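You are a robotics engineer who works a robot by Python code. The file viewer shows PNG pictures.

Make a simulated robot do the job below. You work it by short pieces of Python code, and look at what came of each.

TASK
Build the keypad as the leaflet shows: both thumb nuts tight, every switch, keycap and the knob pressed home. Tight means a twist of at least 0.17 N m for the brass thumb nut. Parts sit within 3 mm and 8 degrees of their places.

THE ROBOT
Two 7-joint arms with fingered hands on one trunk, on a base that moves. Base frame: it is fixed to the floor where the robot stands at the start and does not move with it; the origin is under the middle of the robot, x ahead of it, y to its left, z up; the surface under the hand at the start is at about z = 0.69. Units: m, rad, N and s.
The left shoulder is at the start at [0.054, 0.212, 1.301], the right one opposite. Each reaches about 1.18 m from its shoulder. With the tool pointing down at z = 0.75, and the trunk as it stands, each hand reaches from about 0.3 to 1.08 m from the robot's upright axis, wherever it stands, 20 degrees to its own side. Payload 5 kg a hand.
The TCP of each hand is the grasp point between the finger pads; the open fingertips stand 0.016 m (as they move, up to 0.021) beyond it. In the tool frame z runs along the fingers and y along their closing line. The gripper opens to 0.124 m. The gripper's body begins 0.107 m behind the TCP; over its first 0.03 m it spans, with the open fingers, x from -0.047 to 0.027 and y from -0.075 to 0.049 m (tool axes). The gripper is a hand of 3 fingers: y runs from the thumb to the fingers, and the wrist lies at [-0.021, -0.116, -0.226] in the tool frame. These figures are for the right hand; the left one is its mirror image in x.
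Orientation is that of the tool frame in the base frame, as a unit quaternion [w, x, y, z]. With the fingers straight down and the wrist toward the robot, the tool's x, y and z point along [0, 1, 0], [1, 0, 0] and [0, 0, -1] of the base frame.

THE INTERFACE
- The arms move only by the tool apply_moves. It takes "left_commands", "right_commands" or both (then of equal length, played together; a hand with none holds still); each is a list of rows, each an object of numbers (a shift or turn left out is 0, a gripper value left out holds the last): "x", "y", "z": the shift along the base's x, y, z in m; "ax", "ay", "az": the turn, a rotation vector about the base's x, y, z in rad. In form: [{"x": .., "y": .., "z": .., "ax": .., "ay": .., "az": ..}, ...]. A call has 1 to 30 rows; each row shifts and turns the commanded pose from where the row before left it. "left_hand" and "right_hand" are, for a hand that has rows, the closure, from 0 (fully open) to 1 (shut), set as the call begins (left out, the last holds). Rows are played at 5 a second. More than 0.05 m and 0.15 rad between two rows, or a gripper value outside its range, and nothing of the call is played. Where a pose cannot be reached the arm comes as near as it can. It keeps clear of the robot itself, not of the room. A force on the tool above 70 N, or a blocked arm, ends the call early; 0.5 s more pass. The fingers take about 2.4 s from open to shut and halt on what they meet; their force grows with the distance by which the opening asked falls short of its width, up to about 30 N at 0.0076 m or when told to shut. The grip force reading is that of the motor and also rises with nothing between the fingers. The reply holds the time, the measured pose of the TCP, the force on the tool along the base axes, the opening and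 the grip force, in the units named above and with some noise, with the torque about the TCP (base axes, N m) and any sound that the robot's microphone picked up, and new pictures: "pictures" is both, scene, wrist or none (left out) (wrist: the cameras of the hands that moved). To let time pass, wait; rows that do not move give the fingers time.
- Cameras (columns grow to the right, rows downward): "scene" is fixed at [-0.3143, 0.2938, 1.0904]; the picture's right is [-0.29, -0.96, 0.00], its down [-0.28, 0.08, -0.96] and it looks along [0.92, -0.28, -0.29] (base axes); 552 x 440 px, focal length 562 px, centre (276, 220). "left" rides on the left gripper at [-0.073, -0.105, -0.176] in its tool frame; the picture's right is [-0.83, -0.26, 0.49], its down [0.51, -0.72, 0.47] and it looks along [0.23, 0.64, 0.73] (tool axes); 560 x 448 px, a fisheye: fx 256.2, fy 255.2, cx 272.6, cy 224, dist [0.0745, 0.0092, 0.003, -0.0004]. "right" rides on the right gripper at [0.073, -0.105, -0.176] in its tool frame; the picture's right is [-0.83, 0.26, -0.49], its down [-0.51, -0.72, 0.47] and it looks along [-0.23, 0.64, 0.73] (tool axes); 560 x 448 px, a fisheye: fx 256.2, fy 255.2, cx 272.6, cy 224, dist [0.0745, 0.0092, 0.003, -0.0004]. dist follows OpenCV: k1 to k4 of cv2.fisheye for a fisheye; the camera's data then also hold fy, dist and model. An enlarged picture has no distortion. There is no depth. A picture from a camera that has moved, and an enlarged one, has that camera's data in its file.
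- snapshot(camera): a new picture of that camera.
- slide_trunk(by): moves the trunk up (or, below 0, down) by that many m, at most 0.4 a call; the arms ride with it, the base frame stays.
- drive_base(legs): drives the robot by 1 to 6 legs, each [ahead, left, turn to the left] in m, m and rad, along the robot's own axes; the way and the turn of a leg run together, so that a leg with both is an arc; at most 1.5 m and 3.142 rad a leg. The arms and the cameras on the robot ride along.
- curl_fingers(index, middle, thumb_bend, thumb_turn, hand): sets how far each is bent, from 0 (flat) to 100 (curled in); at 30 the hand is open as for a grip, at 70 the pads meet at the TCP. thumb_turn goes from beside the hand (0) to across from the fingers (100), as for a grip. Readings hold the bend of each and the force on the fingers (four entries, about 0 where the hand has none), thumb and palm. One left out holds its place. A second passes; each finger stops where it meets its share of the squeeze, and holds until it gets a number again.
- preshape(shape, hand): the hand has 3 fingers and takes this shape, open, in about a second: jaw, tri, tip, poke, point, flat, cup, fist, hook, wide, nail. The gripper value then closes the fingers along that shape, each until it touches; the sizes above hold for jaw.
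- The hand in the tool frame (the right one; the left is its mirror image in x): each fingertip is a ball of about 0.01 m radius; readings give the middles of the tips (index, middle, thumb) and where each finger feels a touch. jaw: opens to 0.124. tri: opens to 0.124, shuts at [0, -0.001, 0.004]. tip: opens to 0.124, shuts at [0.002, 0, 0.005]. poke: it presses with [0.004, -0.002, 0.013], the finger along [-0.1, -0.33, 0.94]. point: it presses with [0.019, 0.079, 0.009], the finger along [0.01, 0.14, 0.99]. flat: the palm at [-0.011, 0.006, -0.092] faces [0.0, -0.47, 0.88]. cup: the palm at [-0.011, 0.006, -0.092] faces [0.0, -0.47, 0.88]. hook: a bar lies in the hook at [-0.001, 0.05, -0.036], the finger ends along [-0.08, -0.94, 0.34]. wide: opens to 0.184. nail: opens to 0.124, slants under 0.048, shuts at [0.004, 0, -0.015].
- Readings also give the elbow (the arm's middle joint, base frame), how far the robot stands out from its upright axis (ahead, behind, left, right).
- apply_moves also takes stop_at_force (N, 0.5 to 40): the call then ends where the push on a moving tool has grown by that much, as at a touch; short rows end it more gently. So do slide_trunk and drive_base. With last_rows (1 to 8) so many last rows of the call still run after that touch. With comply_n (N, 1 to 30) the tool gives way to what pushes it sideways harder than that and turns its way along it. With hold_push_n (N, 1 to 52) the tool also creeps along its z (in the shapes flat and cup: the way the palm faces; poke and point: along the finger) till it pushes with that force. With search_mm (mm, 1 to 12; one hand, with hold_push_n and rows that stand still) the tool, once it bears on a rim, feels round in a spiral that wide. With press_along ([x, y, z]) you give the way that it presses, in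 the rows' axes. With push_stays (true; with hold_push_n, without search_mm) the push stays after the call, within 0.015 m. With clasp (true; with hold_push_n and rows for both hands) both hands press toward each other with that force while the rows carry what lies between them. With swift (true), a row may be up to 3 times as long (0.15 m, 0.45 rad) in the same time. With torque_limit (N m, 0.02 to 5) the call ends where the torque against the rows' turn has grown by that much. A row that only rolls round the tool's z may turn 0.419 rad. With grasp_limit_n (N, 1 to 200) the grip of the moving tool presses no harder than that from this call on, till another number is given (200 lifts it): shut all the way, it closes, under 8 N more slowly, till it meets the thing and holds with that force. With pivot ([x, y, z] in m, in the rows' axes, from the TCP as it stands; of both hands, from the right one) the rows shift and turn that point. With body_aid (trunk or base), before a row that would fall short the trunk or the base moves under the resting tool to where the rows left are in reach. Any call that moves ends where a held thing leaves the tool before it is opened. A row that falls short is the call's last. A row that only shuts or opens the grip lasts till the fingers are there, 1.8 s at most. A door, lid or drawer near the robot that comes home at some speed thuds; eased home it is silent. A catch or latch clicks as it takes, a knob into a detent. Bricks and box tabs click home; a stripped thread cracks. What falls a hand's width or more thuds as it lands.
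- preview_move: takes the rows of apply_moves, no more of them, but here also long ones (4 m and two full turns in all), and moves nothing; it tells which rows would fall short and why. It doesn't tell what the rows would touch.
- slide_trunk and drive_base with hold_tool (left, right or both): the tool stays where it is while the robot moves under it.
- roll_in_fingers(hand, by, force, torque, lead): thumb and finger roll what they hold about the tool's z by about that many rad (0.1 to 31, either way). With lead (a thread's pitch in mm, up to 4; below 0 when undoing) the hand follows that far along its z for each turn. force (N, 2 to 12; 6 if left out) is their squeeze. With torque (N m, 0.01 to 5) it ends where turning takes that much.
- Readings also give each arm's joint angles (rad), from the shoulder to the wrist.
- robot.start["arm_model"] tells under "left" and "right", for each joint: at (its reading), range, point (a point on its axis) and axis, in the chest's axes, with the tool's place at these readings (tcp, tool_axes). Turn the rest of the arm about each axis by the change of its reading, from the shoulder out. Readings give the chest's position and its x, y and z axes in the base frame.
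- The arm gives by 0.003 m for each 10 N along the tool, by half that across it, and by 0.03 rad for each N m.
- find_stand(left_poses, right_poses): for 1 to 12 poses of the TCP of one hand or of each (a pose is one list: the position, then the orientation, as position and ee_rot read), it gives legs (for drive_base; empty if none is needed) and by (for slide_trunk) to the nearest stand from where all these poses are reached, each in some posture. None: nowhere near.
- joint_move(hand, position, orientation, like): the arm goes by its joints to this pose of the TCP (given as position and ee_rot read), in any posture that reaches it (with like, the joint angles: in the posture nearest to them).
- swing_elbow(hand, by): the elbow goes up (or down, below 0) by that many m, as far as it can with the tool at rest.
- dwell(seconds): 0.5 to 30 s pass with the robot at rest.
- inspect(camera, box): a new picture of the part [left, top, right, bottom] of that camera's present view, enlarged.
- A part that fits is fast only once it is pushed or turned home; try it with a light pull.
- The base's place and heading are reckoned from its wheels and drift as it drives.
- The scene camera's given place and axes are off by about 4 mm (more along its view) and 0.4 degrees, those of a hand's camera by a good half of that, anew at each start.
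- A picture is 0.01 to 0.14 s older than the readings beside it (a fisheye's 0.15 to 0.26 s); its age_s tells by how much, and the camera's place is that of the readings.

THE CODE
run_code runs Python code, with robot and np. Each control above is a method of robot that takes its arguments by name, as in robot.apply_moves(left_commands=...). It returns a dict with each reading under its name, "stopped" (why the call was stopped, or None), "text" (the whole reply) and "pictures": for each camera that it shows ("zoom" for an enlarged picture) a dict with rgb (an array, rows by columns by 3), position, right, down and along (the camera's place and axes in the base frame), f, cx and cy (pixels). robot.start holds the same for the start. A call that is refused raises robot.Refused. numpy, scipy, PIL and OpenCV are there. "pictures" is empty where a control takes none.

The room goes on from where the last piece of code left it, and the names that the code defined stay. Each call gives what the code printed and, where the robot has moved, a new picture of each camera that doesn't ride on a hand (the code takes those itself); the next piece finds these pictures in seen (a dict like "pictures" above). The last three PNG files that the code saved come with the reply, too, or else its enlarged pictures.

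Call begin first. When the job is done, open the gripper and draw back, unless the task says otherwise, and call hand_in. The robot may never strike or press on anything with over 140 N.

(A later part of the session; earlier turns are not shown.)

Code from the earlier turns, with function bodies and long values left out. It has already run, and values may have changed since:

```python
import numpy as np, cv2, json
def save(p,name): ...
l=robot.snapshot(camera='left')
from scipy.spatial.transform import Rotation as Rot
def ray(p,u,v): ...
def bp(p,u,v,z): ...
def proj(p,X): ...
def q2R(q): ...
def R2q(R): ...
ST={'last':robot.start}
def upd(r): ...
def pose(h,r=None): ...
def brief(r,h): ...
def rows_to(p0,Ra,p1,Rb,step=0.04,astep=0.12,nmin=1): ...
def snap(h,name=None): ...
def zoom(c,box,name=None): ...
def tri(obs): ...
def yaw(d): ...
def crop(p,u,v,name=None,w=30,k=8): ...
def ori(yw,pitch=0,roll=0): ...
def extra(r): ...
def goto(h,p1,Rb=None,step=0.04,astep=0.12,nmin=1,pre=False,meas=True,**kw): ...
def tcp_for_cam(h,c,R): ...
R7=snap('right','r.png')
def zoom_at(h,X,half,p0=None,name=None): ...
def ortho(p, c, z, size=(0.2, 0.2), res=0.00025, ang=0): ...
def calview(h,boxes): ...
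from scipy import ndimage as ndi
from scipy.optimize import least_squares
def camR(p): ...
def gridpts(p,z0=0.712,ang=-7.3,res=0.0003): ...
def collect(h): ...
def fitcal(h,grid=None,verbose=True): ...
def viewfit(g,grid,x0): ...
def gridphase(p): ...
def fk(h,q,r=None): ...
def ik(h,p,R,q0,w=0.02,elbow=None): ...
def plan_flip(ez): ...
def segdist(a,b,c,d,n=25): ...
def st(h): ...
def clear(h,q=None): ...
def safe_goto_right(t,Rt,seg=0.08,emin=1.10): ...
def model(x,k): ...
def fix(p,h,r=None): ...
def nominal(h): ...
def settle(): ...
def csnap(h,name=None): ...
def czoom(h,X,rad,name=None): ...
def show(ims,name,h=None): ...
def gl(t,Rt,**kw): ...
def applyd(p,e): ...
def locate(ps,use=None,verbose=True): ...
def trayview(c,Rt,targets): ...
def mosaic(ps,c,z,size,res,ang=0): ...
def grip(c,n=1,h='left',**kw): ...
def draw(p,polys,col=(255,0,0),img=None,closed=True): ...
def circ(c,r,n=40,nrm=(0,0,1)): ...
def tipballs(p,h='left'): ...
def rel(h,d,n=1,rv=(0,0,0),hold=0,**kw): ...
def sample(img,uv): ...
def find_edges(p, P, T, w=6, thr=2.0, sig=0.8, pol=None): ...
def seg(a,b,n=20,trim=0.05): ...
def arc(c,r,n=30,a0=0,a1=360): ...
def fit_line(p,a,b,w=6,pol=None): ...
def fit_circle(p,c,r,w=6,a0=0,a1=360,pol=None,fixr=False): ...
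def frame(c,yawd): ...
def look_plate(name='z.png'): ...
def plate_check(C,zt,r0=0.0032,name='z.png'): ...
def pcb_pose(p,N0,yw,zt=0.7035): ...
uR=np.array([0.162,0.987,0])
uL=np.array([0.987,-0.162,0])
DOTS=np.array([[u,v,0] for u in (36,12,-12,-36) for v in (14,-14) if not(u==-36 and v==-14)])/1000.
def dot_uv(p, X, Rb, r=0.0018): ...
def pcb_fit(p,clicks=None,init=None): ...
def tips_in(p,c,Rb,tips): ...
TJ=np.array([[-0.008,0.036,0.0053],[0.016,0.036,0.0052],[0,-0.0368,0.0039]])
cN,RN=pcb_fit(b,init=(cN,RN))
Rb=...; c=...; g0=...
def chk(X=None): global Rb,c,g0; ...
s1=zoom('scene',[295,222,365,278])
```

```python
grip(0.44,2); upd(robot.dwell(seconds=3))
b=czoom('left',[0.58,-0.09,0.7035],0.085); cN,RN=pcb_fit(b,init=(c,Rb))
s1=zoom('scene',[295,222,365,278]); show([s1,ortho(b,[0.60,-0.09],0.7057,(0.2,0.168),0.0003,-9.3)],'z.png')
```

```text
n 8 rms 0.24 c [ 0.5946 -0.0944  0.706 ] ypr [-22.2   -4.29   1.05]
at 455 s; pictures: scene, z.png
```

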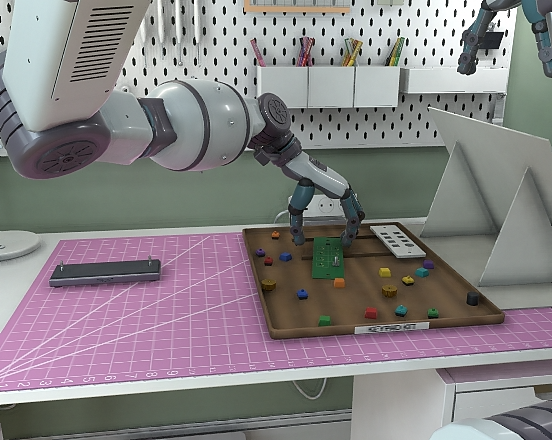

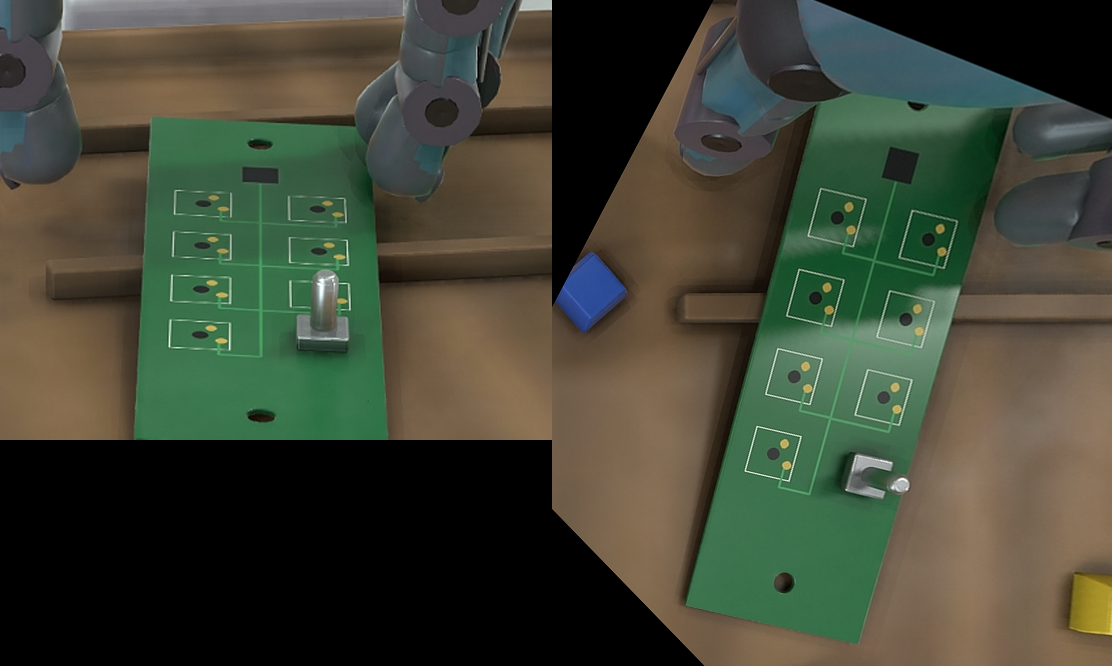

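```python
def grasp_pose(c,Rb,s,hs=(-0.6,0.0,-0.5),half=36.4):
    want=c+Rb.apply(np.array([[s-8,-half,hs[0]],[s+16,-half,hs[1]],[s,half,hs[2]]])/1000)
    Rg,_=Rot.align_vectors(want-want.mean(0),TJ-TJ.mean(0)); return want.mean(0)-Rg.apply(TJ.mean(0)),Rg
G,Rg=grasp_pose(cN,RN,41,(0,0,0)); print(G)
r=goto('left',[G[0],G[1],G[2]+0.012],Rg,step=0.005,astep=0.02); settle()
b=czoom('left',[0.58,-0.09,0.7035],0.085); cN,RN=pcb_fit(b,init=(cN,RN)); d=grasp_pose(cN,RN,41,(0,0,0))[0]-b['tcp']; print(d)
r=rel('left',[d[0],d[1],0],1,hold=1)
r=rel('left',[0,0,d[2]],13,stop_at_force=2); r=settle(); brief(r,'left')
r=grip(0.60,3,grasp_limit_n=3); r=settle(); print(r['left_finger forces'])
g0=czoom('left',[0.58,-0.09,0.7035],0.085); c,Rb=pcb_fit(g0,init=(cN,RN)); tips_in(g0,c,Rb,TJ)
```

```text
[ 0.6321 -0.1101  0.7136]
n 8 rms 0.17 c [ 0.5937 -0.0955  0.7053] ypr [-22.39  -4.17   1.02]
[-0.0014 -0.0016 -0.0125]
  ! stopped in row 9 (left hand): the force on the tool changed by as much as was asked; the commanded pose now lies on the row's line, as far along as the tool got
left t 460.2 p [ 0.6326 -0.112   0.7193] rv [   2.4   -4.3 -112. ] F [1.9, -0.5, -0.9] T [-0.02, -0.04, 0.08] gap 0.0694 gf 0.1 stop None
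[0.4, 0.0, 0.0, 0.1, 0.2, 0.0]
n 8 rms 0.19 c [ 0.5949 -0.0937  0.7078] ypr [-21.63   2.4   -0.46]
   tips in board mm [[32.5, -38.8, 7.2], [56.3, -39.0, 9.9], [41.0, 33.9, 9.7]]
at 463 s; pictures: scene, 678_zoom.png, 684_zoom.png
```

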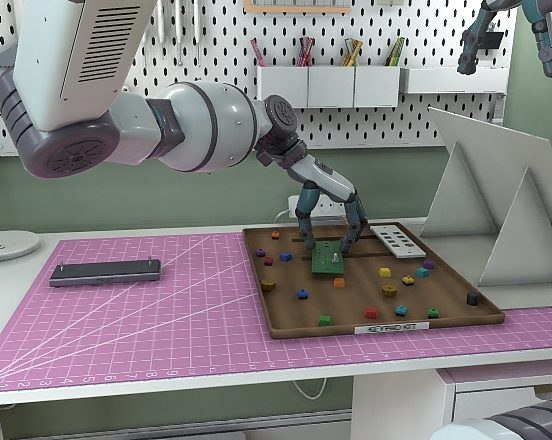

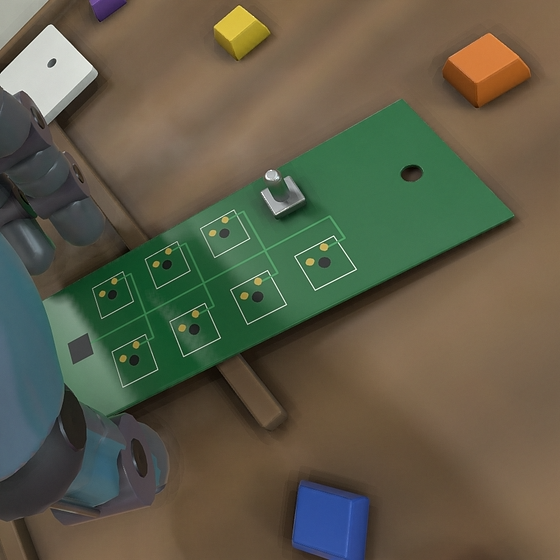

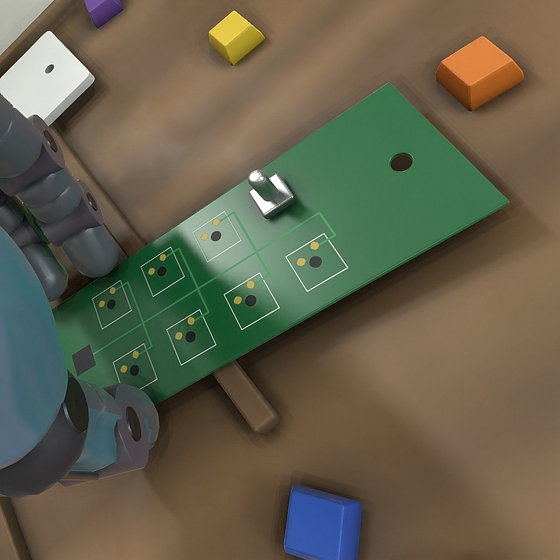

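```python
grip(0.46,2); rel('left',[0,0,0.003],1); upd(robot.dwell(seconds=1))
b=czoom('left',[0.58,-0.09,0.7035],0.085); cN,RN=pcb_fit(b,init=(cN,RN)); G,Rg=grasp_pose(cN,RN,50,(0,0,0)); d=G-b['tcp']; print(d)
r=rel('left',[d[0],d[1],0],3,hold=1); settle()
b=czoom('left',[0.58,-0.09,0.7035],0.085); cN,RN=pcb_fit(b,init=(cN,RN)); G,Rg=grasp_pose(cN,RN,50,(0,0,0)); d=G-b['tcp']; print(d)
r=rel('left',d,10,stop_at_force=2); r=settle(); brief(r,'left')
b=czoom('left',[0.58,-0.09,0.7035],0.085); cN,RN=pcb_fit(b,init=(cN,RN)); tips_in(b,cN,RN,TJ)
hh=(RN.inv().apply(b['tcp']+b['Rt'].apply(TJ)-cN)*1000)[:,2]
if hh.max()<1.0:
    r=grip(0.60,3,grasp_limit_n=3); r=settle(); print(r['left_finger forces'])
    g0=czoom('left',[0.58,-0.09,0.7035],0.085); c,Rb=pcb_fit(g0,init=(cN,RN)); tips_in(g0,c,Rb,TJ)
```

```text
n 8 rms 0.18 c [ 0.5945 -0.0938  0.7051] ypr [-21.54  -4.09   0.88]
[ 0.0088 -0.0008 -0.0083]
n 8 rms 0.13 c [ 0.5945 -0.0939  0.7052] ypr [-21.48  -4.36   0.95]
[ 0.0006  0.0006 -0.0081]
left t 470.0 p [ 0.6403 -0.1129  0.7139] rv [   2.5   -4.2 -112.1] F [0.5, 1.0, 0.5] T [0.0, 0.02, -0.02] gap 0.067 gf 0.1 stop None
n 8 rms 0.12 c [ 0.5946 -0.0935  0.7059] ypr [-21.48  -4.36   1.01]
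   tips in board mm [[41.6, -36.6, -0.2], [65.6, -36.9, -0.2], [50.5, 36.1, -0.5]]
[2.8, 1.3, 0.0, 0.0, 2.9, 0.0]
n 8 rms 0.07 c [ 0.5942 -0.0934  0.7061] ypr [-21.22  -4.31   1.39]
   tips in board mm [[41.4, -37.1, 0.4], [65.4, -37.5, 0.4], [50.7, 35.6, -0.6]]
at 472 s; pictures: scene, 692_zoom.png, 695_zoom.png, 698_zoom.png
```

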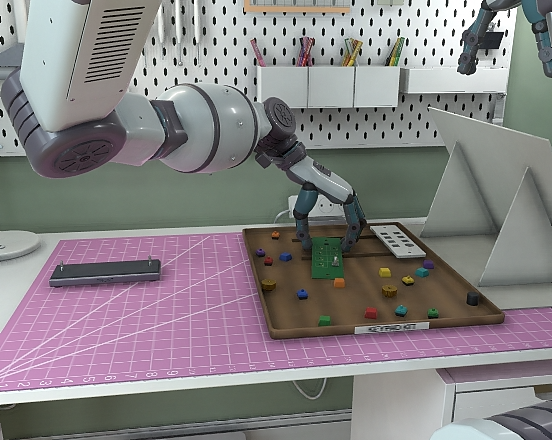

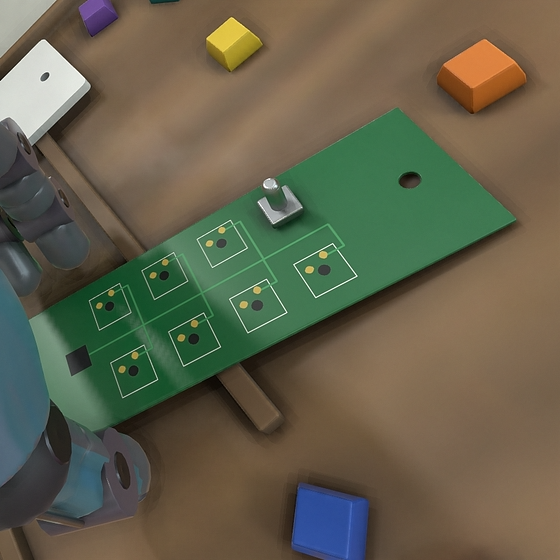

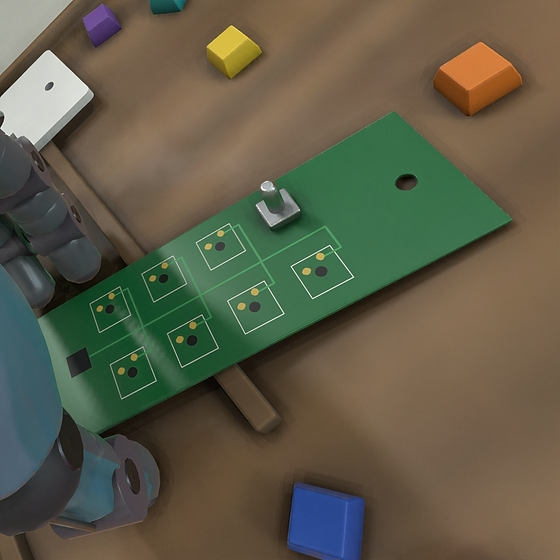

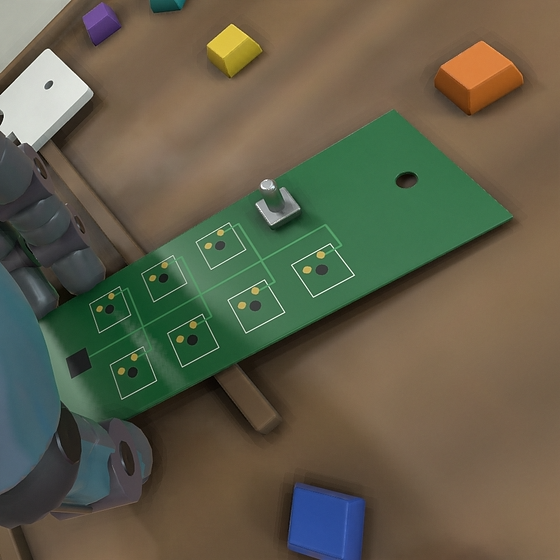

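```python
rv=np.radians(12)*np.array([0,0,1.])+np.radians(1.3)*uR
r=rel('left',uL*0.034+[0,0,0.001],17,rv=rv,stop_at_force=4); brief(r,'left'); chk()
s1=zoom('scene',[290,215,370,279]); show([s1,ortho(g0,[0.63,-0.11],0.7057,(0.2,0.168),0.0003,-9.3)],'z.png')
```

```text
left t 475.8 p [ 0.6756 -0.1165  0.7165] rv [  1.8  -2.7 -99.8] F [-0.3, 0.4, -0.5] T [-0.03, 0.03, -0.03] gap 0.0513 gf 2.9 stop None
476.4 0.0513 2.8 [1.9, 1.2, 0.0, 0.2, 3.0, 0.0] [0.3, 0.7, -0.1]
n 8 rms 0.15 c [ 0.6262 -0.1076  0.7086] ypr [-9.07 -3.33  1.59]
   tips in board mm [[41.5, -37.2, 0.4], [65.5, -37.6, 0.3], [50.7, 35.5, -0.9]]
at 476 s; pictures: scene, z.png
```

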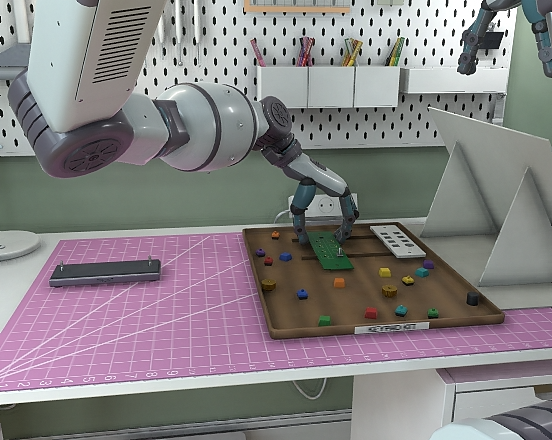

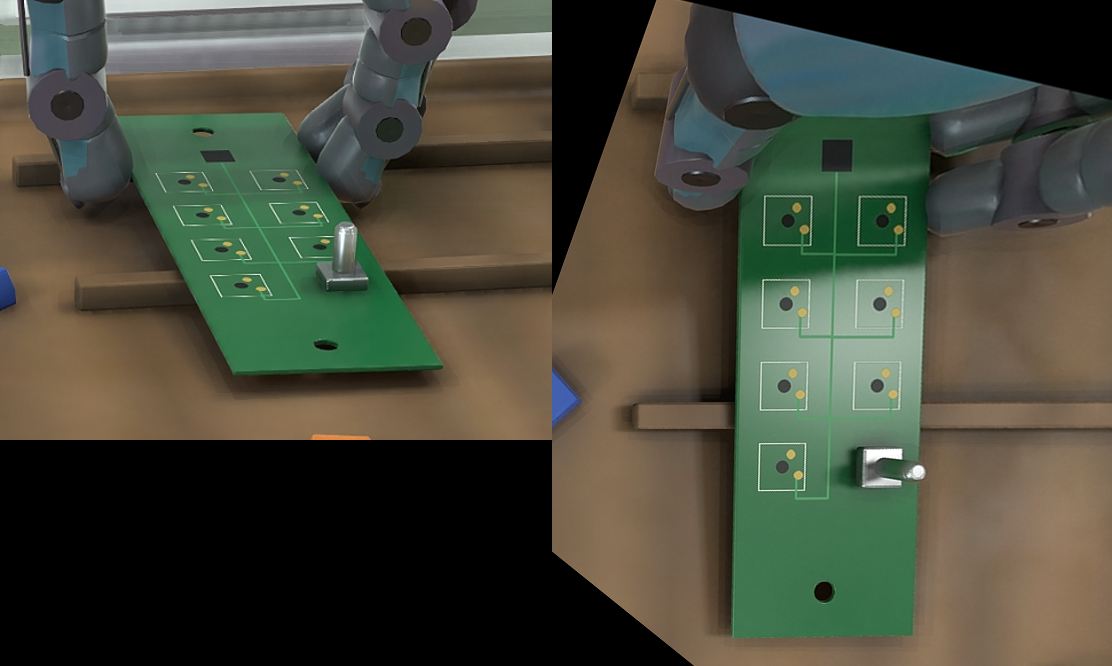

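```python
rel('left',[0,0,-0.002],2,stop_at_force=2); grip(0.46,2); rel('left',[0,0,0.004],2); settle()
b=czoom('left',[0.61,-0.10,0.7035],0.085); cN,RN=pcb_fit(b,init=(c-[0,0,0.003],Rot.from_euler('z',-9.1,degrees=True)))
G=cN+RN.apply([0.020,0,0]); yw=RN.as_euler('ZYX',degrees=True)[0]
r=goto('left',[G[0],G[1],0.719],ori(yw-90),step=0.005,astep=0.02)
r=rel('left',[0,0,-0.008],8,stop_at_force=2); brief(r,'left'); rel('left',[0,0,0.0007],1)
r=grip(0.60,3,grasp_limit_n=2.5); r=settle(); print(r['left_finger forces'])
r=rel('left',uL*0.011,6,stop_at_force=5); grip(0.46,2); rel('left',[0,0,0.02],4); settle()
b=czoom('left',[0.62,-0.10,0.7035],0.085); cN,RN=pcb_fit(b,init=(cN+uL*0.011,RN))
show([ortho(b,[0.63,-0.11],0.7057,(0.2,0.168),0.0003,-9.3)],'z.png')
```

```text
n 8 rms 0.13 c [ 0.6266 -0.1076  0.7064] ypr [-9.13 -0.07  0.09]
  ! stopped in row 8 (left hand): the force on the tool changed by as much as was asked; the commanded pose now lies on the row's line, as far along as the tool got
left t 483.8 p [ 0.6461 -0.1114  0.7127] rv [ -0.1   0.1 -99.4] F [-0.1, -0.1, 0.1] T [0.01, 0.01, -0.02] gap 0.0668 gf 0.1 stop stopped in row 8 (left hand): the force on the tool changed by as much as was asked; the commanded pose now lies on the row's line, as far along as the tool got
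[1.0, 0.9, 0.1, 0.1, 2.0, 0.1]
n 8 rms 0.14 c [ 0.6359 -0.1093  0.7064] ypr [-8.38  0.09  0.12]
at 491 s; pictures: scene, z.png
```

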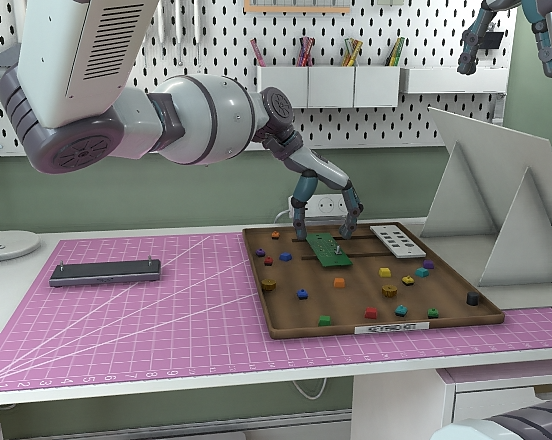

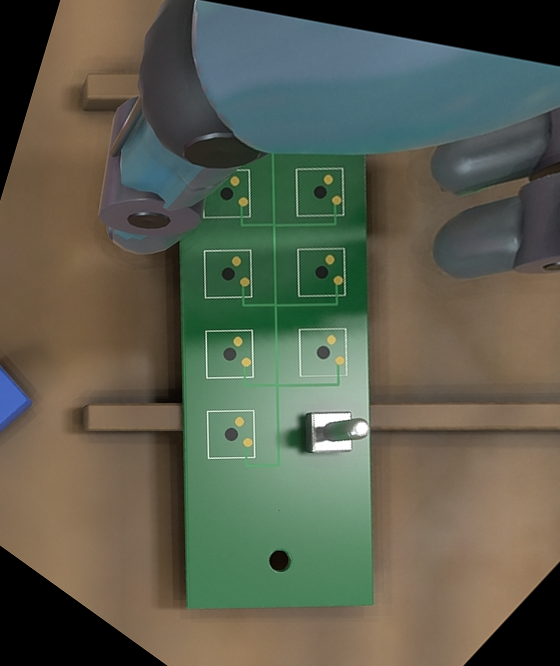

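```python
PP=cN+RN.apply([-0.064,0.003,0]); print(PP)
PT=np.array([0.019,0.079,0.009])
for yw in (0,-15,-30):
  for ez in (1.1,1.2,1.3):
    Rt=ori(yw); t=PP-Rt.apply(PT)
    qq=ik('right',t,Rt,np.array([1.6,0.5,-1.8,2.1,0.5,-1.3,1.7]),elbow=ez,w=0.003); P,Rq=fk('right',qq); print(yw,ez,qq.round(2),P[3].round(2),P[5].round(2),np.linalg.norm(P[7]-t).round(4),clear('right',qq))
r=upd(robot.preshape(shape='point',hand='right')); print(r['right_fingertips']); st('right'); st('left')
```

```text
[ 0.5731 -0.097   0.7065]
0 1.1 [ 1.34  0.85 -1.84  2.18  0.12 -1.29  1.72] [ 0.33 -0.55  1.1 ] [ 0.38 -0.14  0.94] 0.0 {'stand': [0.06, 0.18], 'lampR': [0.28, 0.52], 'lampL': [0.55, 0.55]}
0 1.2 [ 1.74  0.68 -2.33  2.18  0.16 -1.24  2.09] [ 0.43 -0.49  1.2 ] [ 0.38 -0.14  0.94] 0.0 {'stand': [0.1, 0.18], 'lampR': [0.17, 0.52], 'lampL': [0.55, 0.55]}
0 1.3 [ 1.91  0.51 -2.57  2.18  0.19 -1.2   2.34] [ 0.48 -0.43  1.26] [ 0.38 -0.14  0.94] 0.0004 {'stand': [0.13, 0.18], 'lampR': [0.13, 0.52], 'lampL': [0.52, 0.55]}
-15 1.1 [ 1.42  0.71 -1.94  2.16  0.21 -1.52  2.02] [ 0.38 -0.5   1.1 ] [ 0.37 -0.09  0.94] 0.0 {'stand': [0.07, 0.24], 'lampR': [0.26, 0.56], 'lampL': [0.53, 0.53]}
-15 1.2 [ 1.75  0.53 -2.35  2.16  0.33 -1.42  2.36] [ 0.47 -0.43  1.2 ] [ 0.37 -0.09  0.94] 0.0 {'stand': [0.14, 0.24], 'lampR': [0.17, 0.56], 'lampL': [0.51, 0.53]}
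-15 1.3 [ 1.92  0.35 -2.57  2.16  0.4  -1.33  2.6 ] [ 0.51 -0.36  1.26] [ 0.37 -0.09  0.94] 0.0004 {'stand': [0.18, 0.24], 'lampR': [0.14, 0.55], 'lampL': [0.46, 0.53]}
-30 1.1 [ 1.47  0.58 -1.98  2.1   0.37 -1.68  2.3 ] [ 0.42 -0.45  1.1 ] [ 0.38 -0.03  0.94] 0.0 {'stand': [0.09, 0.29], 'lampR': [0.26, 0.58], 'lampL': [0.51, 0.51]}
-30 1.2 [ 1.76  0.41 -2.33  2.1   0.55 -1.53  2.6 ] [ 0.49 -0.38  1.2 ] [ 0.38 -0.03  0.94] 0.0 {'stand': [0.17, 0.29], 'lampR': [0.17, 0.58], 'lampL': [0.47, 0.51]}
-30 1.3 [ 1.95  0.2  -2.57  2.1   0.66 -1.36  2.84] [ 0.53 -0.28  1.28] [ 0.38 -0.03  0.94] 0.0002 {'stand': [0.23, 0.29], 'lampR': [0.17, 0.58], 'lampL': [0.4, 0.51]}
[[0.0179, 0.0753, 0.0032], [-0.0136, -0.0092, -0.0654], [0.0245, 0.039, -0.0309]]
right t 492.7 p [ 0.4799 -0.3496  1.0508] rv [ 0.   0.3 24.9] F [-0.2, -0.7, -0.2] T [0.01, 0.02, 0.01] gap 0.0 gf 0.1 stop None
   elbow [0.0354, -0.6903, 1.3166] [1.6, 1.686, -1.328, 2.426, 1.285, -0.878, 0.408] {'stand': [0.34, 0.1], 'lampR': [0.21, 0.21], 'lampL': [0.61, 0.57]}
left t 492.7 p [ 0.6564 -0.1127  0.7323] rv [  0.    0.2 -99.4] F [-0.4, 0.2, -0.3] T [0.03, 0.02, 0.01] gap 0.0645 gf 0.1 stop None
   elbow [0.4107, 0.3343, 1.0041] [1.218, 0.325, -1.206, 1.363, 1.405, -1.093, -0.946] {'stand': [0.36, 0.32], 'lampR': [0.55, 0.55], 'lampL': [0.36, 0.38]}
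at 493 s; pictures: scene
```

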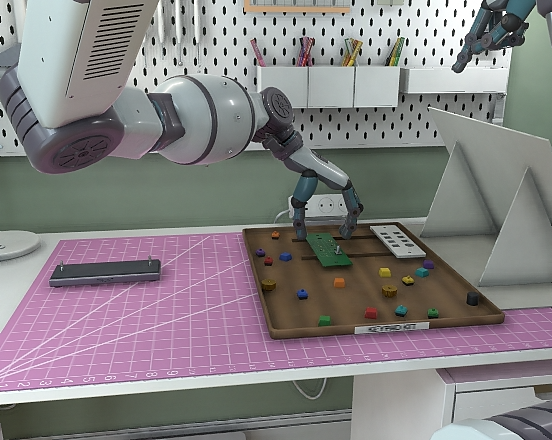

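```python
L0=l['pictures']['left']
for uv in [(40,432),(100,434),(170,431)]: print(bp(L0,*uv,0.0))
for uv in [(140,112),(125,105),(58,77),(10,55)]: print('R7',bp(R7,*uv,0.0))
print('desk',bp(R7,90,142,0.69),bp(L0,178,400,0.69),bp(L0,178,330,0.69))
zz=zoom('right',[0,130,260,448],'z.png'); Rr=snap('right','r.png')
```

```text
[0.6302 4.0054 0.    ]
[0.5689 2.4455 0.    ]
[0.5329 1.5722 0.    ]
R7 [0.7713 3.5681 0.    ]
R7 [0.5427 3.6216 0.    ]
R7 [-0.4619  3.7632  0.    ]
R7 [-1.2699  4.0153  0.    ]
desk [0.3883 0.7019 0.69  ] [0.5777 0.693  0.69  ] [0.7488 0.6667 0.69  ]
at 493 s; pictures: z.png, r.png
```

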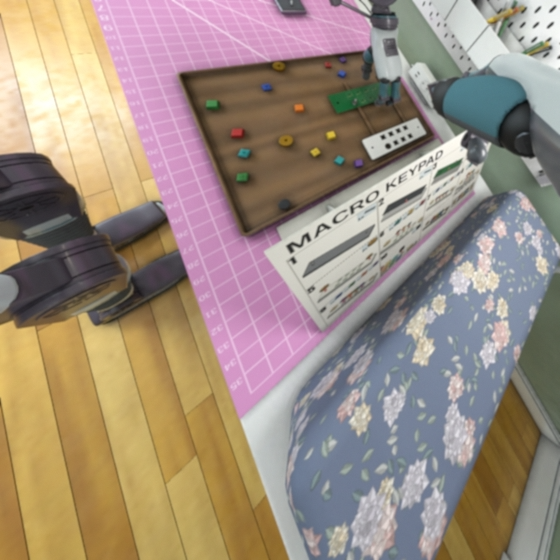

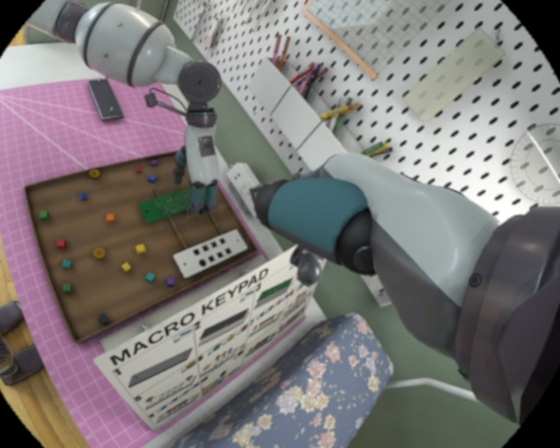

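```python
gl([0.64,-0.11,0.82],ori(-90))
r=upd(robot.drive_base(legs=[[0,0.2,0]])); extra(r); print(r['robot x, y, heading'],r['chest position']); settle(); st('left'); st('right')
```

```text
[0.0021, 0.1933, -0.003] [0.0357, 0.1913, 1.3088]
left t 496.8 p [0.6394 0.0839 0.8212] rv [  0.2   0.  -89.7] F [-0.9, 0.0, -0.6] T [-0.02, 0.0, 0.02] gap 0.0645 gf 0.0 stop None
   elbow [0.4172, 0.5674, 1.029] [1.26, 0.412, -1.18, 1.613, 1.295, -1.107, -0.585] {'stand': [0.56, 0.46], 'lampR': [0.67, 0.67], 'lampL': [0.27, 0.27]}
right t 496.8 p [ 0.4796 -0.1575  1.0489] rv [ 0.   0.3 24.9] F [-0.3, 0.0, 0.5] T [-0.02, -0.03, 0.02] gap 0.0 gf 0.1 stop None
   elbow [0.0369, -0.4963, 1.3193] [1.6, 1.686, -1.326, 2.426, 1.286, -0.88, 0.408] {'stand': [0.33, 0.2], 'lampR': [0.31, 0.31], 'lampL': [0.45, 0.42]}
at 497 s; pictures: scene
```

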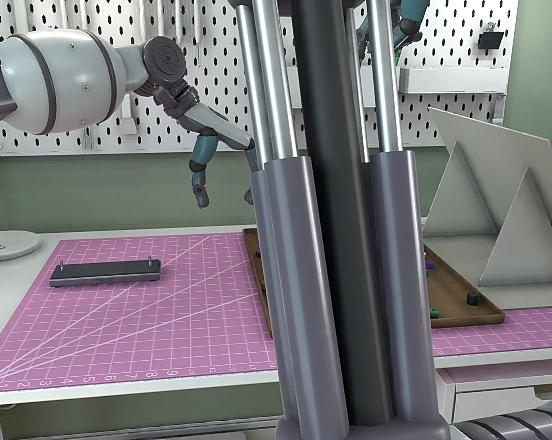

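```python
gl([0.60,0.25,0.82],ori(-60)); settle()
w=czoom('left',[0.52,0.22,0.69],0.08); w2=locate([w])
r=goto('right',[0.55,-0.04,1.02],ori(15),step=0.025,astep=0.08); st('right')
if r['right_joint angles'][1]<1.5:
    r=upd(robot.swing_elbow(hand='right',by=-0.2)); st('right'); extra(r)
qn=np.array(ST['last']['right_joint angles'])
for yw in (0,10):
  for ez in (0.85,0.95,1.05):
    Rt=ori(yw); t=PP-Rt.apply(PT)
    qq=ik('right',t,Rt,np.array([0.3,0.4,-0.1,2.1,0.3,-1.3,0.3]),elbow=ez,w=0.003); P,Rq=fk('right',qq); print(yw,ez,qq.round(2),P[3].round(2),P[5].round(2),np.linalg.norm(P[7]-t).round(4),clear('right',qq))
```

```text
locate 429 [ 0.36 -1.25 -0.3  -0.4   0.06  1.17] 0.08
right t 501.4 p [ 0.551  -0.0407  1.0206] rv [ 0.  0. 15.] F [-0.7, 0.1, -0.4] T [0.02, 0.01, 0.0] gap 0.0 gf 0.0 stop None
   elbow [0.2123, -0.4691, 1.2513] [1.592, 1.292, -1.344, 2.402, 0.918, -1.154, 0.949] {'stand': [0.3, 0.31], 'lampR': [0.33, 0.38], 'lampL': [0.33, 0.32]}
right t 504.0 p [ 0.5512 -0.041   1.0206] rv [ 0.2 -0.1 14.8] F [-0.8, -0.1, 0.1] T [0.04, 0.01, -0.02] gap 0.0 gf 0.1 stop None
   elbow [0.1957, -0.4059, 1.056] [0.771, 0.972, -0.363, 2.4, 0.846, -1.524, 0.635] {'stand': [0.16, 0.31], 'lampR': [0.36, 0.38], 'lampL': [0.33, 0.32]}
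0 0.85 [ 0.05  0.25  0.13  2.16  0.27 -1.21  0.03] [-0.06 -0.14  0.85] [ 0.38 -0.14  0.94] 0.0 {'stand': [0.18, 0.18], 'lampR': [0.52, 0.52], 'lampL': [0.55, 0.55]}
0 0.95 [ 0.07  0.75 -0.19  2.16  0.27 -1.06  0.6 ] [-0.02 -0.34  0.95] [ 0.38 -0.14  0.94] 0.0 {'stand': [0.13, 0.18], 'lampR': [0.52, 0.52], 'lampL': [0.55, 0.55]}
0 1.05 [ 0.27  1.06 -0.57  2.16  0.22 -0.97  1.02] [ 0.06 -0.43  1.05] [ 0.38 -0.14  0.94] 0.0 {'stand': [0.1, 0.18], 'lampR': [0.51, 0.52], 'lampL': [0.55, 0.55]}
10 0.85 [ 0.07  0.27  0.19  2.12  0.45 -1.22 -0.2 ] [-0.04 -0.15  0.85] [ 0.39 -0.17  0.94] 0.0 {'stand': [0.15, 0.15], 'lampR': [0.5, 0.5], 'lampL': [0.56, 0.56]}
10 0.95 [ 0.05  0.74 -0.11  2.12  0.46 -0.99  0.31] [-0.02 -0.34  0.95] [ 0.39 -0.17  0.94] 0.0 {'stand': [0.11, 0.15], 'lampR': [0.5, 0.5], 'lampL': [0.56, 0.56]}
10 1.05 [ 0.2   1.06 -0.44  2.12  0.38 -0.84  0.72] [ 0.04 -0.43  1.05] [ 0.39 -0.17  0.94] 0.0 {'stand': [0.08, 0.15], 'lampR': [0.5, 0.5], 'lampL': [0.56, 0.56]}
at 504 s; pictures: scene, 731_zoom.png
```

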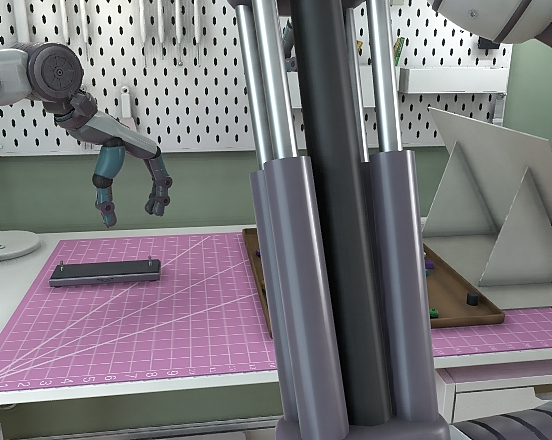

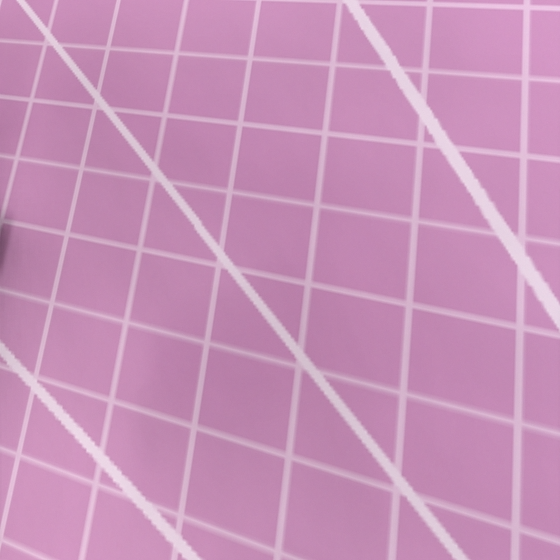

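```python
r=goto('right',[0.52,0.03,0.92],ori(0),step=0.025,astep=0.08); st('right')
qn=np.array(r['right_joint angles']); pt,Rt=pose('right'); mins=[]
for ez in (1.0,0.95,0.9,0.86):
    qn=ik('right',pt,Rt,qn,elbow=ez,w=0.003); print(ez,fk('right',qn)[0][3].round(2),clear('right',qn)['stand']); mins.append(clear('right',qn)['stand'][0])
if min(mins)>0.15:
    r=upd(robot.swing_elbow(hand='right',by=0.87-r['right_elbow'][2])); st('right'); extra(r)
```

```text
right t 505.6 p [0.5175 0.0317 0.9176] rv [-0.1  0.1  0.3] F [0.6, -0.6, 0.3] T [0.03, -0.01, 0.0] gap 0.0 gf 0.0 stop None
   elbow [0.1891, -0.3376, 0.97] [0.668, 0.77, -0.602, 2.443, 0.361, -1.67, 0.92] {'stand': [0.11, 0.36], 'lampR': [0.48, 0.51], 'lampL': [0.36, 0.36]}
1.0 [ 0.21 -0.36  1.  ] [0.11, 0.36]
0.95 [ 0.18 -0.32  0.95] [0.12, 0.36]
0.9 [ 0.15 -0.26  0.9 ] [0.16, 0.36]
0.86 [ 0.13 -0.19  0.86] [0.21, 0.36]
at 506 s; pictures: scene
```

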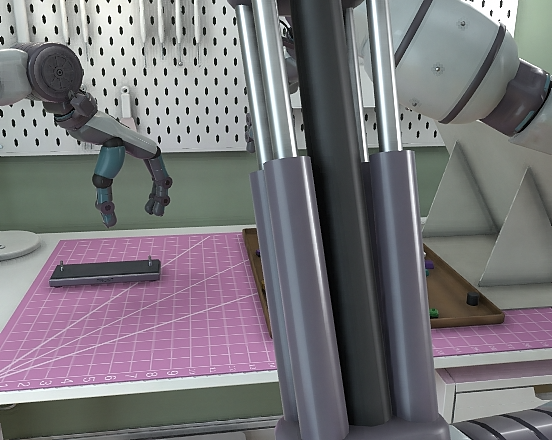

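```python
r=upd(robot.swing_elbow(hand='right',by=-0.115)); st('right'); extra(r)
PT=np.array([0.0179,0.0753,0.0032+0.011]); Rr=ori(-5); tR=PP-Rr.apply(PT); print(tR)
r=goto('right',tR+[0,0.05,0.12],Rr,step=0.02,astep=0.08); st('right')
if clear('right')['stand'][0]>0.16:
    r=goto('right',tR+[0,0,0.03],Rr,step=0.02,astep=0.08); settle(); st('right')
a=czoom('right',PP+[0.03,0,0],0.08); print(r['right_fingertips'])
show([draw(a,tipballs(a,'right')+[[PP]]),snap('right')],'z.png')
```

```text
right t 507.2 p [0.517  0.0316 0.9175] rv [0.2 0.2 0.5] F [1.0, 0.6, 0.5] T [0.01, 0.02, 0.01] gap 0.0 gf 0.0 stop None
   elbow [0.1233, -0.1722, 0.8535] [0.442, 0.347, -0.253, 2.445, 0.154, -1.798, 0.433] {'stand': [0.23, 0.36], 'lampR': [0.51, 0.51], 'lampL': [0.36, 0.36]}
[ 0.4965 -0.1083  0.7207]
right t 508.9 p [ 0.498  -0.0586  0.8425] rv [-0.2  0.2 -5.1] F [0.1, 0.5, -0.4] T [0.0, -0.03, 0.02] gap 0.0 gf 0.1 stop None
   elbow [0.0156, -0.2161, 0.8684] [0.199, 0.433, -0.075, 2.393, 0.185, -1.543, 0.433] {'stand': [0.21, 0.26], 'lampR': [0.49, 0.49], 'lampL': [0.44, 0.44]}
right t 511.2 p [ 0.4979 -0.1094  0.7494] rv [-0.2 -0.2 -5.1] F [0.1, -0.7, 0.9] T [0.04, 0.03, 0.0] gap 0.0 gf 0.1 stop None
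   elbow [-0.0385, -0.2264, 0.8793] [0.07, 0.459, -0.014, 2.227, 0.206, -1.258, 0.387] {'stand': [0.17, 0.2], 'lampR': [0.51, 0.51], 'lampL': [0.52, 0.52]}
[[0.02, 0.0777, -0.0003], [-0.013, -0.0085, -0.0705], [0.023, 0.0371, -0.0322]]
at 511 s; pictures: scene, z.png
```

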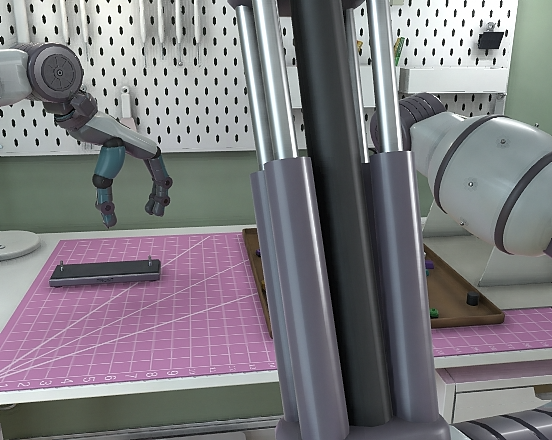

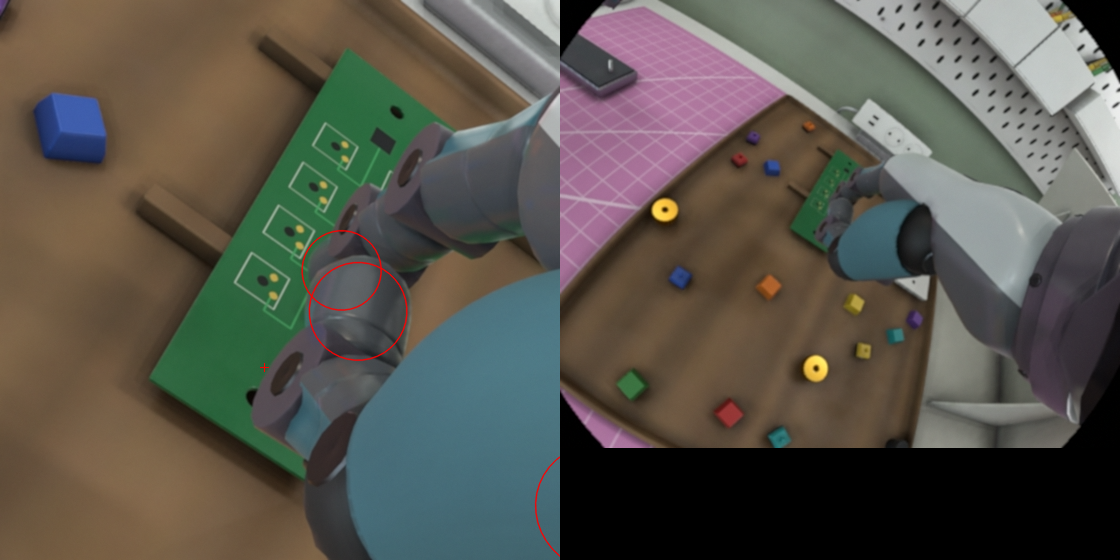

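```python
r=rel('right',[-0.006,0,-0.026],6,hold=1); brief(r,'right')
r=rel('right',[0,0,-0.016],16,stop_at_force=2.5); r=settle(); brief(r,'right'); print(r['right_finger forces'])
gl([0.66,0.05,0.82],ori(-98.4)); r=gl([0.655,-0.11,0.77],ori(-98.4),step=0.02); settle(); st('left'); brief(ST['last'],'right')
b=czoom('left',[0.62,-0.10,0.7035],0.085); save(b,'z.png')
cN,RN=pcb_fit(b,init=(np.array([0.6355,-0.1085,0.7115]),Rot.from_euler('ZYX',[-8.4,-8.5,0],degrees=True)))
```

```text
right t 512.6 p [ 0.4914 -0.1096  0.7256] rv [-0.4 -0.2 -5.1] F [1.0, 0.6, -0.2] T [-0.02, -0.01, 0.01] gap 0.0 gf 0.1 stop None
  ! stopped in row 16 (right hand): the force on the tool changed by as much as was asked; the commanded pose now lies on the row's line, as far along as the tool got
right t 517.1 p [ 0.491  -0.1105  0.7094] rv [-0.3 -0.3 -5.1] F [0.7, -0.5, 1.0] T [-0.03, -0.05, -0.03] gap 0.119 gf 0.0 stop None
[0.4, 0.0, 0.0, 0.1, 0.1, 0.0]
left t 522.1 p [ 0.6564 -0.1081  0.7676] rv [  0.2  -0.2 -98.5] F [0.2, 0.4, 0.0] T [-0.01, 0.02, 0.02] gap 0.0647 gf 0.0 stop None
   elbow [0.4489, 0.3698, 1.0259] [1.299, -0.007, -1.244, 1.127, 1.307, -1.065, -0.805] {'stand': [0.37, 0.31], 'lampR': [0.53, 0.53], 'lampL': [0.33, 0.34]}
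right t 522.1 p [ 0.4913 -0.1104  0.709 ] rv [-0.3 -0.3 -5.1] F [0.1, 0.4, -0.5] T [0.01, -0.05, 0.0] gap 0.1191 gf 0.1 stop None
n 7 rms 0.06 c [ 0.6329 -0.107   0.7113] ypr [-7.87 -8.07  0.08]
at 522 s; pictures: scene, z.png
```

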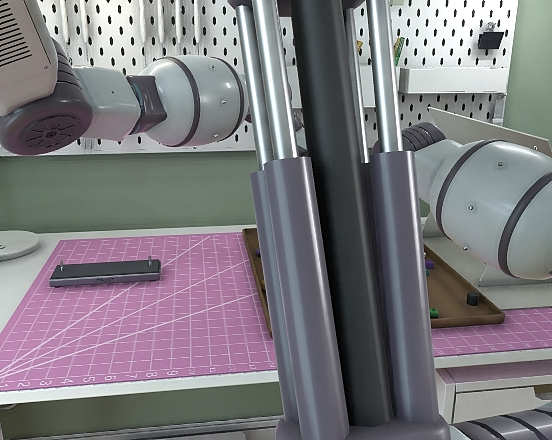

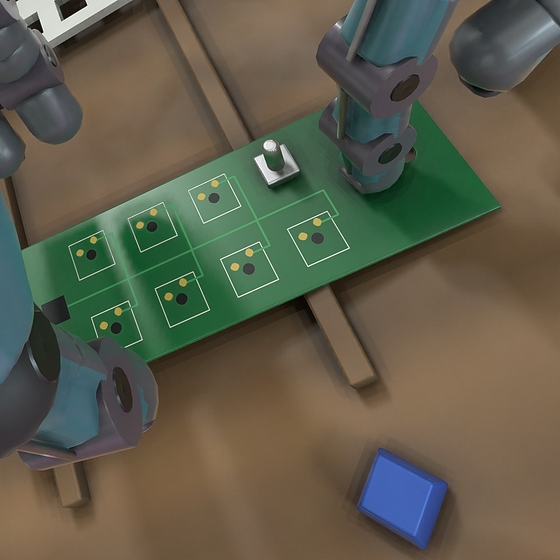

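```python
r=rel('right',[0,0,-0.001],2,stop_at_force=2.5); r=settle(); brief(r,'right')
G,Rg=grasp_pose(cN,RN,-3,(-0.7,-0.7,-0.6)); print(G)
r=goto('left',G+RN.apply([0.004,0,0.03]),Rg,step=0.01,astep=0.04); r=goto('left',G+[0,0,0.012],Rg,step=0.005); settle(); st('left')
b=czoom('left',[0.615,-0.10,0.71],0.075); cN,RN=pcb_fit(b,init=(cN,RN)); d=grasp_pose(cN,RN,-3,(-0.7,-0.7,-0.6))[0]-b['tcp']; print(d)
r=rel('left',[d[0],d[1],0],1,hold=1)
r=rel('left',[0,0,d[2]],13,stop_at_force=2); r=settle(); brief(r,'left')
b=czoom('left',[0.615,-0.10,0.71],0.075); cN,RN=pcb_fit(b,init=(cN,RN)); tips_in(b,cN,RN,TJ); save(b,'z.png')
```

```text
right t 523.5 p [ 0.491  -0.1088  0.71  ] rv [-0.3 -0.5 -5.1] F [-0.7, -0.2, 0.9] T [0.03, -0.13, 0.03] gap 0.0 gf 0.0 stop None
[ 0.6294 -0.1069  0.7147]
left t 526.9 p [ 0.6288 -0.1031  0.7257] rv [  5.1  -7.4 -97.6] F [-0.8, 0.3, 0.1] T [0.0, 0.03, 0.02] gap 0.0647 gf 0.1 stop None
   elbow [0.4239, 0.4019, 0.9951] [1.227, 0.065, -1.312, 1.272, 1.152, -0.913, -0.738] {'stand': [0.37, 0.33], 'lampR': [0.56, 0.56], 'lampL': [0.38, 0.38]}
n 8 rms 6.84 c [ 0.6324 -0.1075  0.7076] ypr [-12.51   0.37   1.76]
[ 0.0004 -0.0035 -0.014 ]
  ! stopped in row 13 (left hand): the force on the tool changed by as much as was asked; the commanded pose now lies on the row's line, as far along as the tool got
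left t 531.5 p [ 0.6279 -0.1095  0.7152] rv [  5.1  -7.4 -97.6] F [0.0, 0.4, -0.7] T [0.03, -0.03, -0.01] gap 0.0648 gf 0.1 stop None
n 7 rms 5.72 c [ 0.6316 -0.1088  0.71  ] ypr [-9.59 -5.93 -1.32]
   tips in board mm [[-9.3, -36.9, -1.4], [14.7, -36.1, -0.4], [-3.6, 36.1, 1.0]]
at 531 s; pictures: scene, z.png
```

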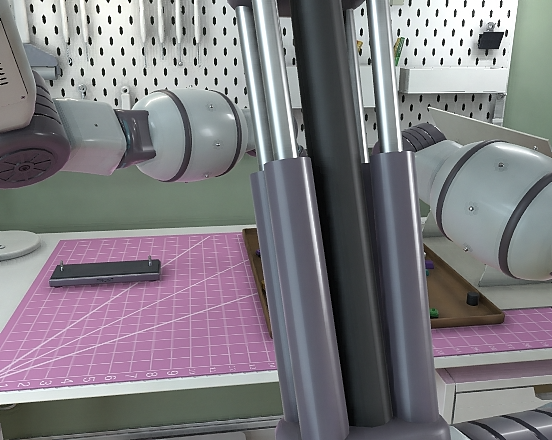

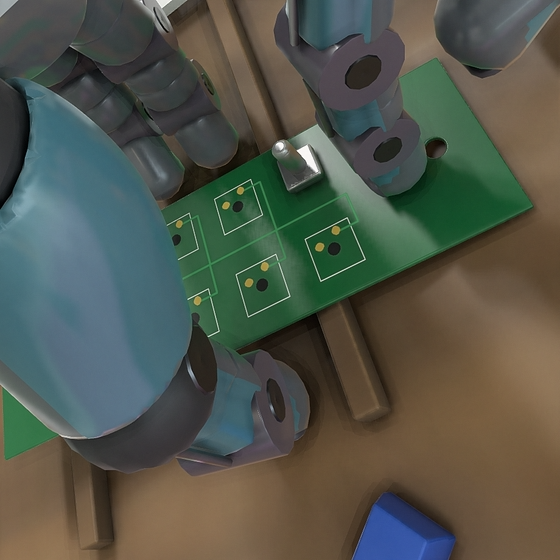

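```python
def blob_uv(p,X,Rb,r,kind):
    t=np.linspace(0,2*np.pi,24,endpoint=False); P=X+Rb.apply(np.stack([np.cos(t),np.sin(t),0*t],1)*r)
    uv0=proj(p,X)[0]; UV=proj(p,P); rad=np.linalg.norm(UV-uv0,axis=1).max(); area=cv2.contourArea(UV.astype(np.float32))
    H,W=p['rgb'].shape[:2]; w=int(rad*2.2)+3; u0,v0=int(uv0[0]),int(uv0[1])
    if u0<w or v0<w or u0>=W-w or v0>=H-w: return None
    im=ndi.gaussian_filter(p['rgb'][v0-w:v0+w+1,u0-w:u0+w+1].astype(float),(0.6,0.6,0)); med=np.median(im.reshape(-1,3),0)
    if med[1]-med[2]<10 or med[1]-med[0]<10: return None
    g=med[1]-im[...,1] if kind=='d' else (im[...,0]-im[...,2])-(med[0]-med[2])
    if g.max()<15: return None
    lab,n=ndi.label(g>g.max()/2); cs=np.array(ndi.center_of_mass(g,lab,range(1,n+1))); k=np.linalg.norm(cs-w,axis=1).argmin()+1; m=lab==k
    if not 0.7<m.sum()/area<1.4: return None
    c=ndi.center_of_mass(np.clip(g/g[m].max(),0,1)*ndi.binary_dilation(m))
    return np.array([u0-w+c[1]+0.5,v0-w+c[0]+0.5])
PF=[(d,0.0018,'d') for d in DOTS]+[(d+o,0.00125,'y') for d in DOTS for o in ([0.00381,-0.00254,0],[-0.00254,-0.00508,0])]
def pcb_fit(p,init,verbose=True):
    x=np.concatenate([init[0],init[1].as_rotvec()]); x0=x.copy()
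    for it in range(3):
        Rb=Rot.from_rotvec(x[3:]); ob=[(d,blob_uv(p,x[:3]+Rb.apply(d),Rb,r,k)) for d,r,k in PF]
        ob=[o for o in ob if o[1] is not None]; Xm=np.array([o[0] for o in ob]); uv=np.array([o[1] for o in ob])
        f=lambda x:(proj(p,x[:3]+Rot.from_rotvec(x[3:]).apply(Xm))-uv).ravel()
        x=least_squares(lambda x:np.concatenate([f(x),(x-x0)/[.03,.03,.03,.3,.3,.3]]),x,x_scale=[.001]*3+[.01]*3,loss='cauchy',f_scale=[3,0.5,0.3][it]).x
    Rb=Rot.from_rotvec(x[3:]); print('n',len(ob),'med',np.median(np.abs(f(x))).round(2),'max',np.abs(f(x)).max().round(1),'c',x[:3],'ypr',Rb.as_euler('ZYX',degrees=True).round(2))
    return x[:3],Rb
cN,RN=pcb_fit(b,init=(np.array([0.6329,-0.107,0.7113]),Rot.from_euler('ZYX',[-7.87,-8.07,0.08],degrees=True))); tips_in(b,cN,RN,TJ); print(ST['last']['left_fingertips'])
```

```text
n 12 med 0.15 max 0.7 c [ 0.6316 -0.1083  0.7109] ypr [-8.77 -7.82  0.19]
   tips in board mm [[-9.8, -37.2, -0.9], [14.2, -36.8, -0.8], [-3.1, 35.8, -0.8]]
[[-0.0075, 0.0424, 0.0045], [0.0164, 0.0438, 0.0057], [0.0004, -0.0454, 0.0045]]
at 531 s; pictures: none, as the robot has not moved
```

```python
c,Rb=cN,RN; g0=b
def chk():
    global c,Rb,g0
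    r=settle(); print(r['time_s'],r['left_finger_gap'],r['left_grasp_force'],r['left_finger forces'],r['left_wrist_force'])
    pos,Rt=pose('left'); cT=g0['Rt'].inv().apply(c-g0['tcp']); Ri=Rt*g0['Rt'].inv()*Rb
    g=czoom('left',pos+Rt.apply(cT)+Ri.apply([-0.035,0,0]),0.055); ci=g['tcp']+g['Rt'].apply(cT)
    c,Rb=pcb_fit(g,init=(ci,Ri)); g0=g; tips_in(g0,c,Rb,TJ)
grip(0.59,3,grasp_limit_n=2); chk()
grip(0.62,2,grasp_limit_n=4); chk()
rel('right',[0,0,0.012],6); rel('right',[-0.04,0,0.03],4); chk()
rel('left',[0,0,0.006],6); chk()
save(g0,'z.png')
```

```text
533.5 0.0535 2.3 [1.6, 1.0, 0.0, 0.0, 2.2, 0.0] [-0.4, 0.5, 0.4]
n 11 med 0.12 max 0.8 c [ 0.6326 -0.1084  0.7113] ypr [-8.37 -8.22  0.16]
   tips in board mm [[-10.8, -37.4, -0.8], [13.2, -37.1, -0.9], [-3.8, 35.5, -1.0]]
534.6 0.052 4.2 [1.8, 1.5, 0.0, 0.0, 3.5, 0.0] [-0.3, 0.5, 1.2]
n 12 med 0.14 max 2.3 c [ 0.6326 -0.1084  0.7112] ypr [-8.46 -8.2   0.21]
   tips in board mm [[-10.7, -37.2, -0.7], [13.3, -36.8, -0.7], [-3.7, 35.7, -0.8]]
537.8 0.0522 4.0 [2.0, 1.6, 0.0, 0.1, 3.6, 0.0] [-0.2, 0.1, 0.8]
n 11 med 0.11 max 0.7 c [ 0.6327 -0.1087  0.7111] ypr [-8.12 -8.09  0.22]
   tips in board mm [[-10.9, -36.9, -0.5], [13.1, -36.7, -0.5], [-3.6, 36.0, -0.7]]
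539.8 0.0522 3.8 [1.8, 1.4, 0.0, 0.0, 3.2, 0.0] [0.0, -0.3, 0.0]
n 11 med 0.14 max 0.7 c [ 0.6338 -0.1083  0.7152] ypr [-8.11 -9.22  0.44]
   tips in board mm [[-10.9, -37.1, -0.3], [13.1, -36.9, -0.7], [-3.5, 35.8, -0.9]]
at 540 s; pictures: scene, z.png
```

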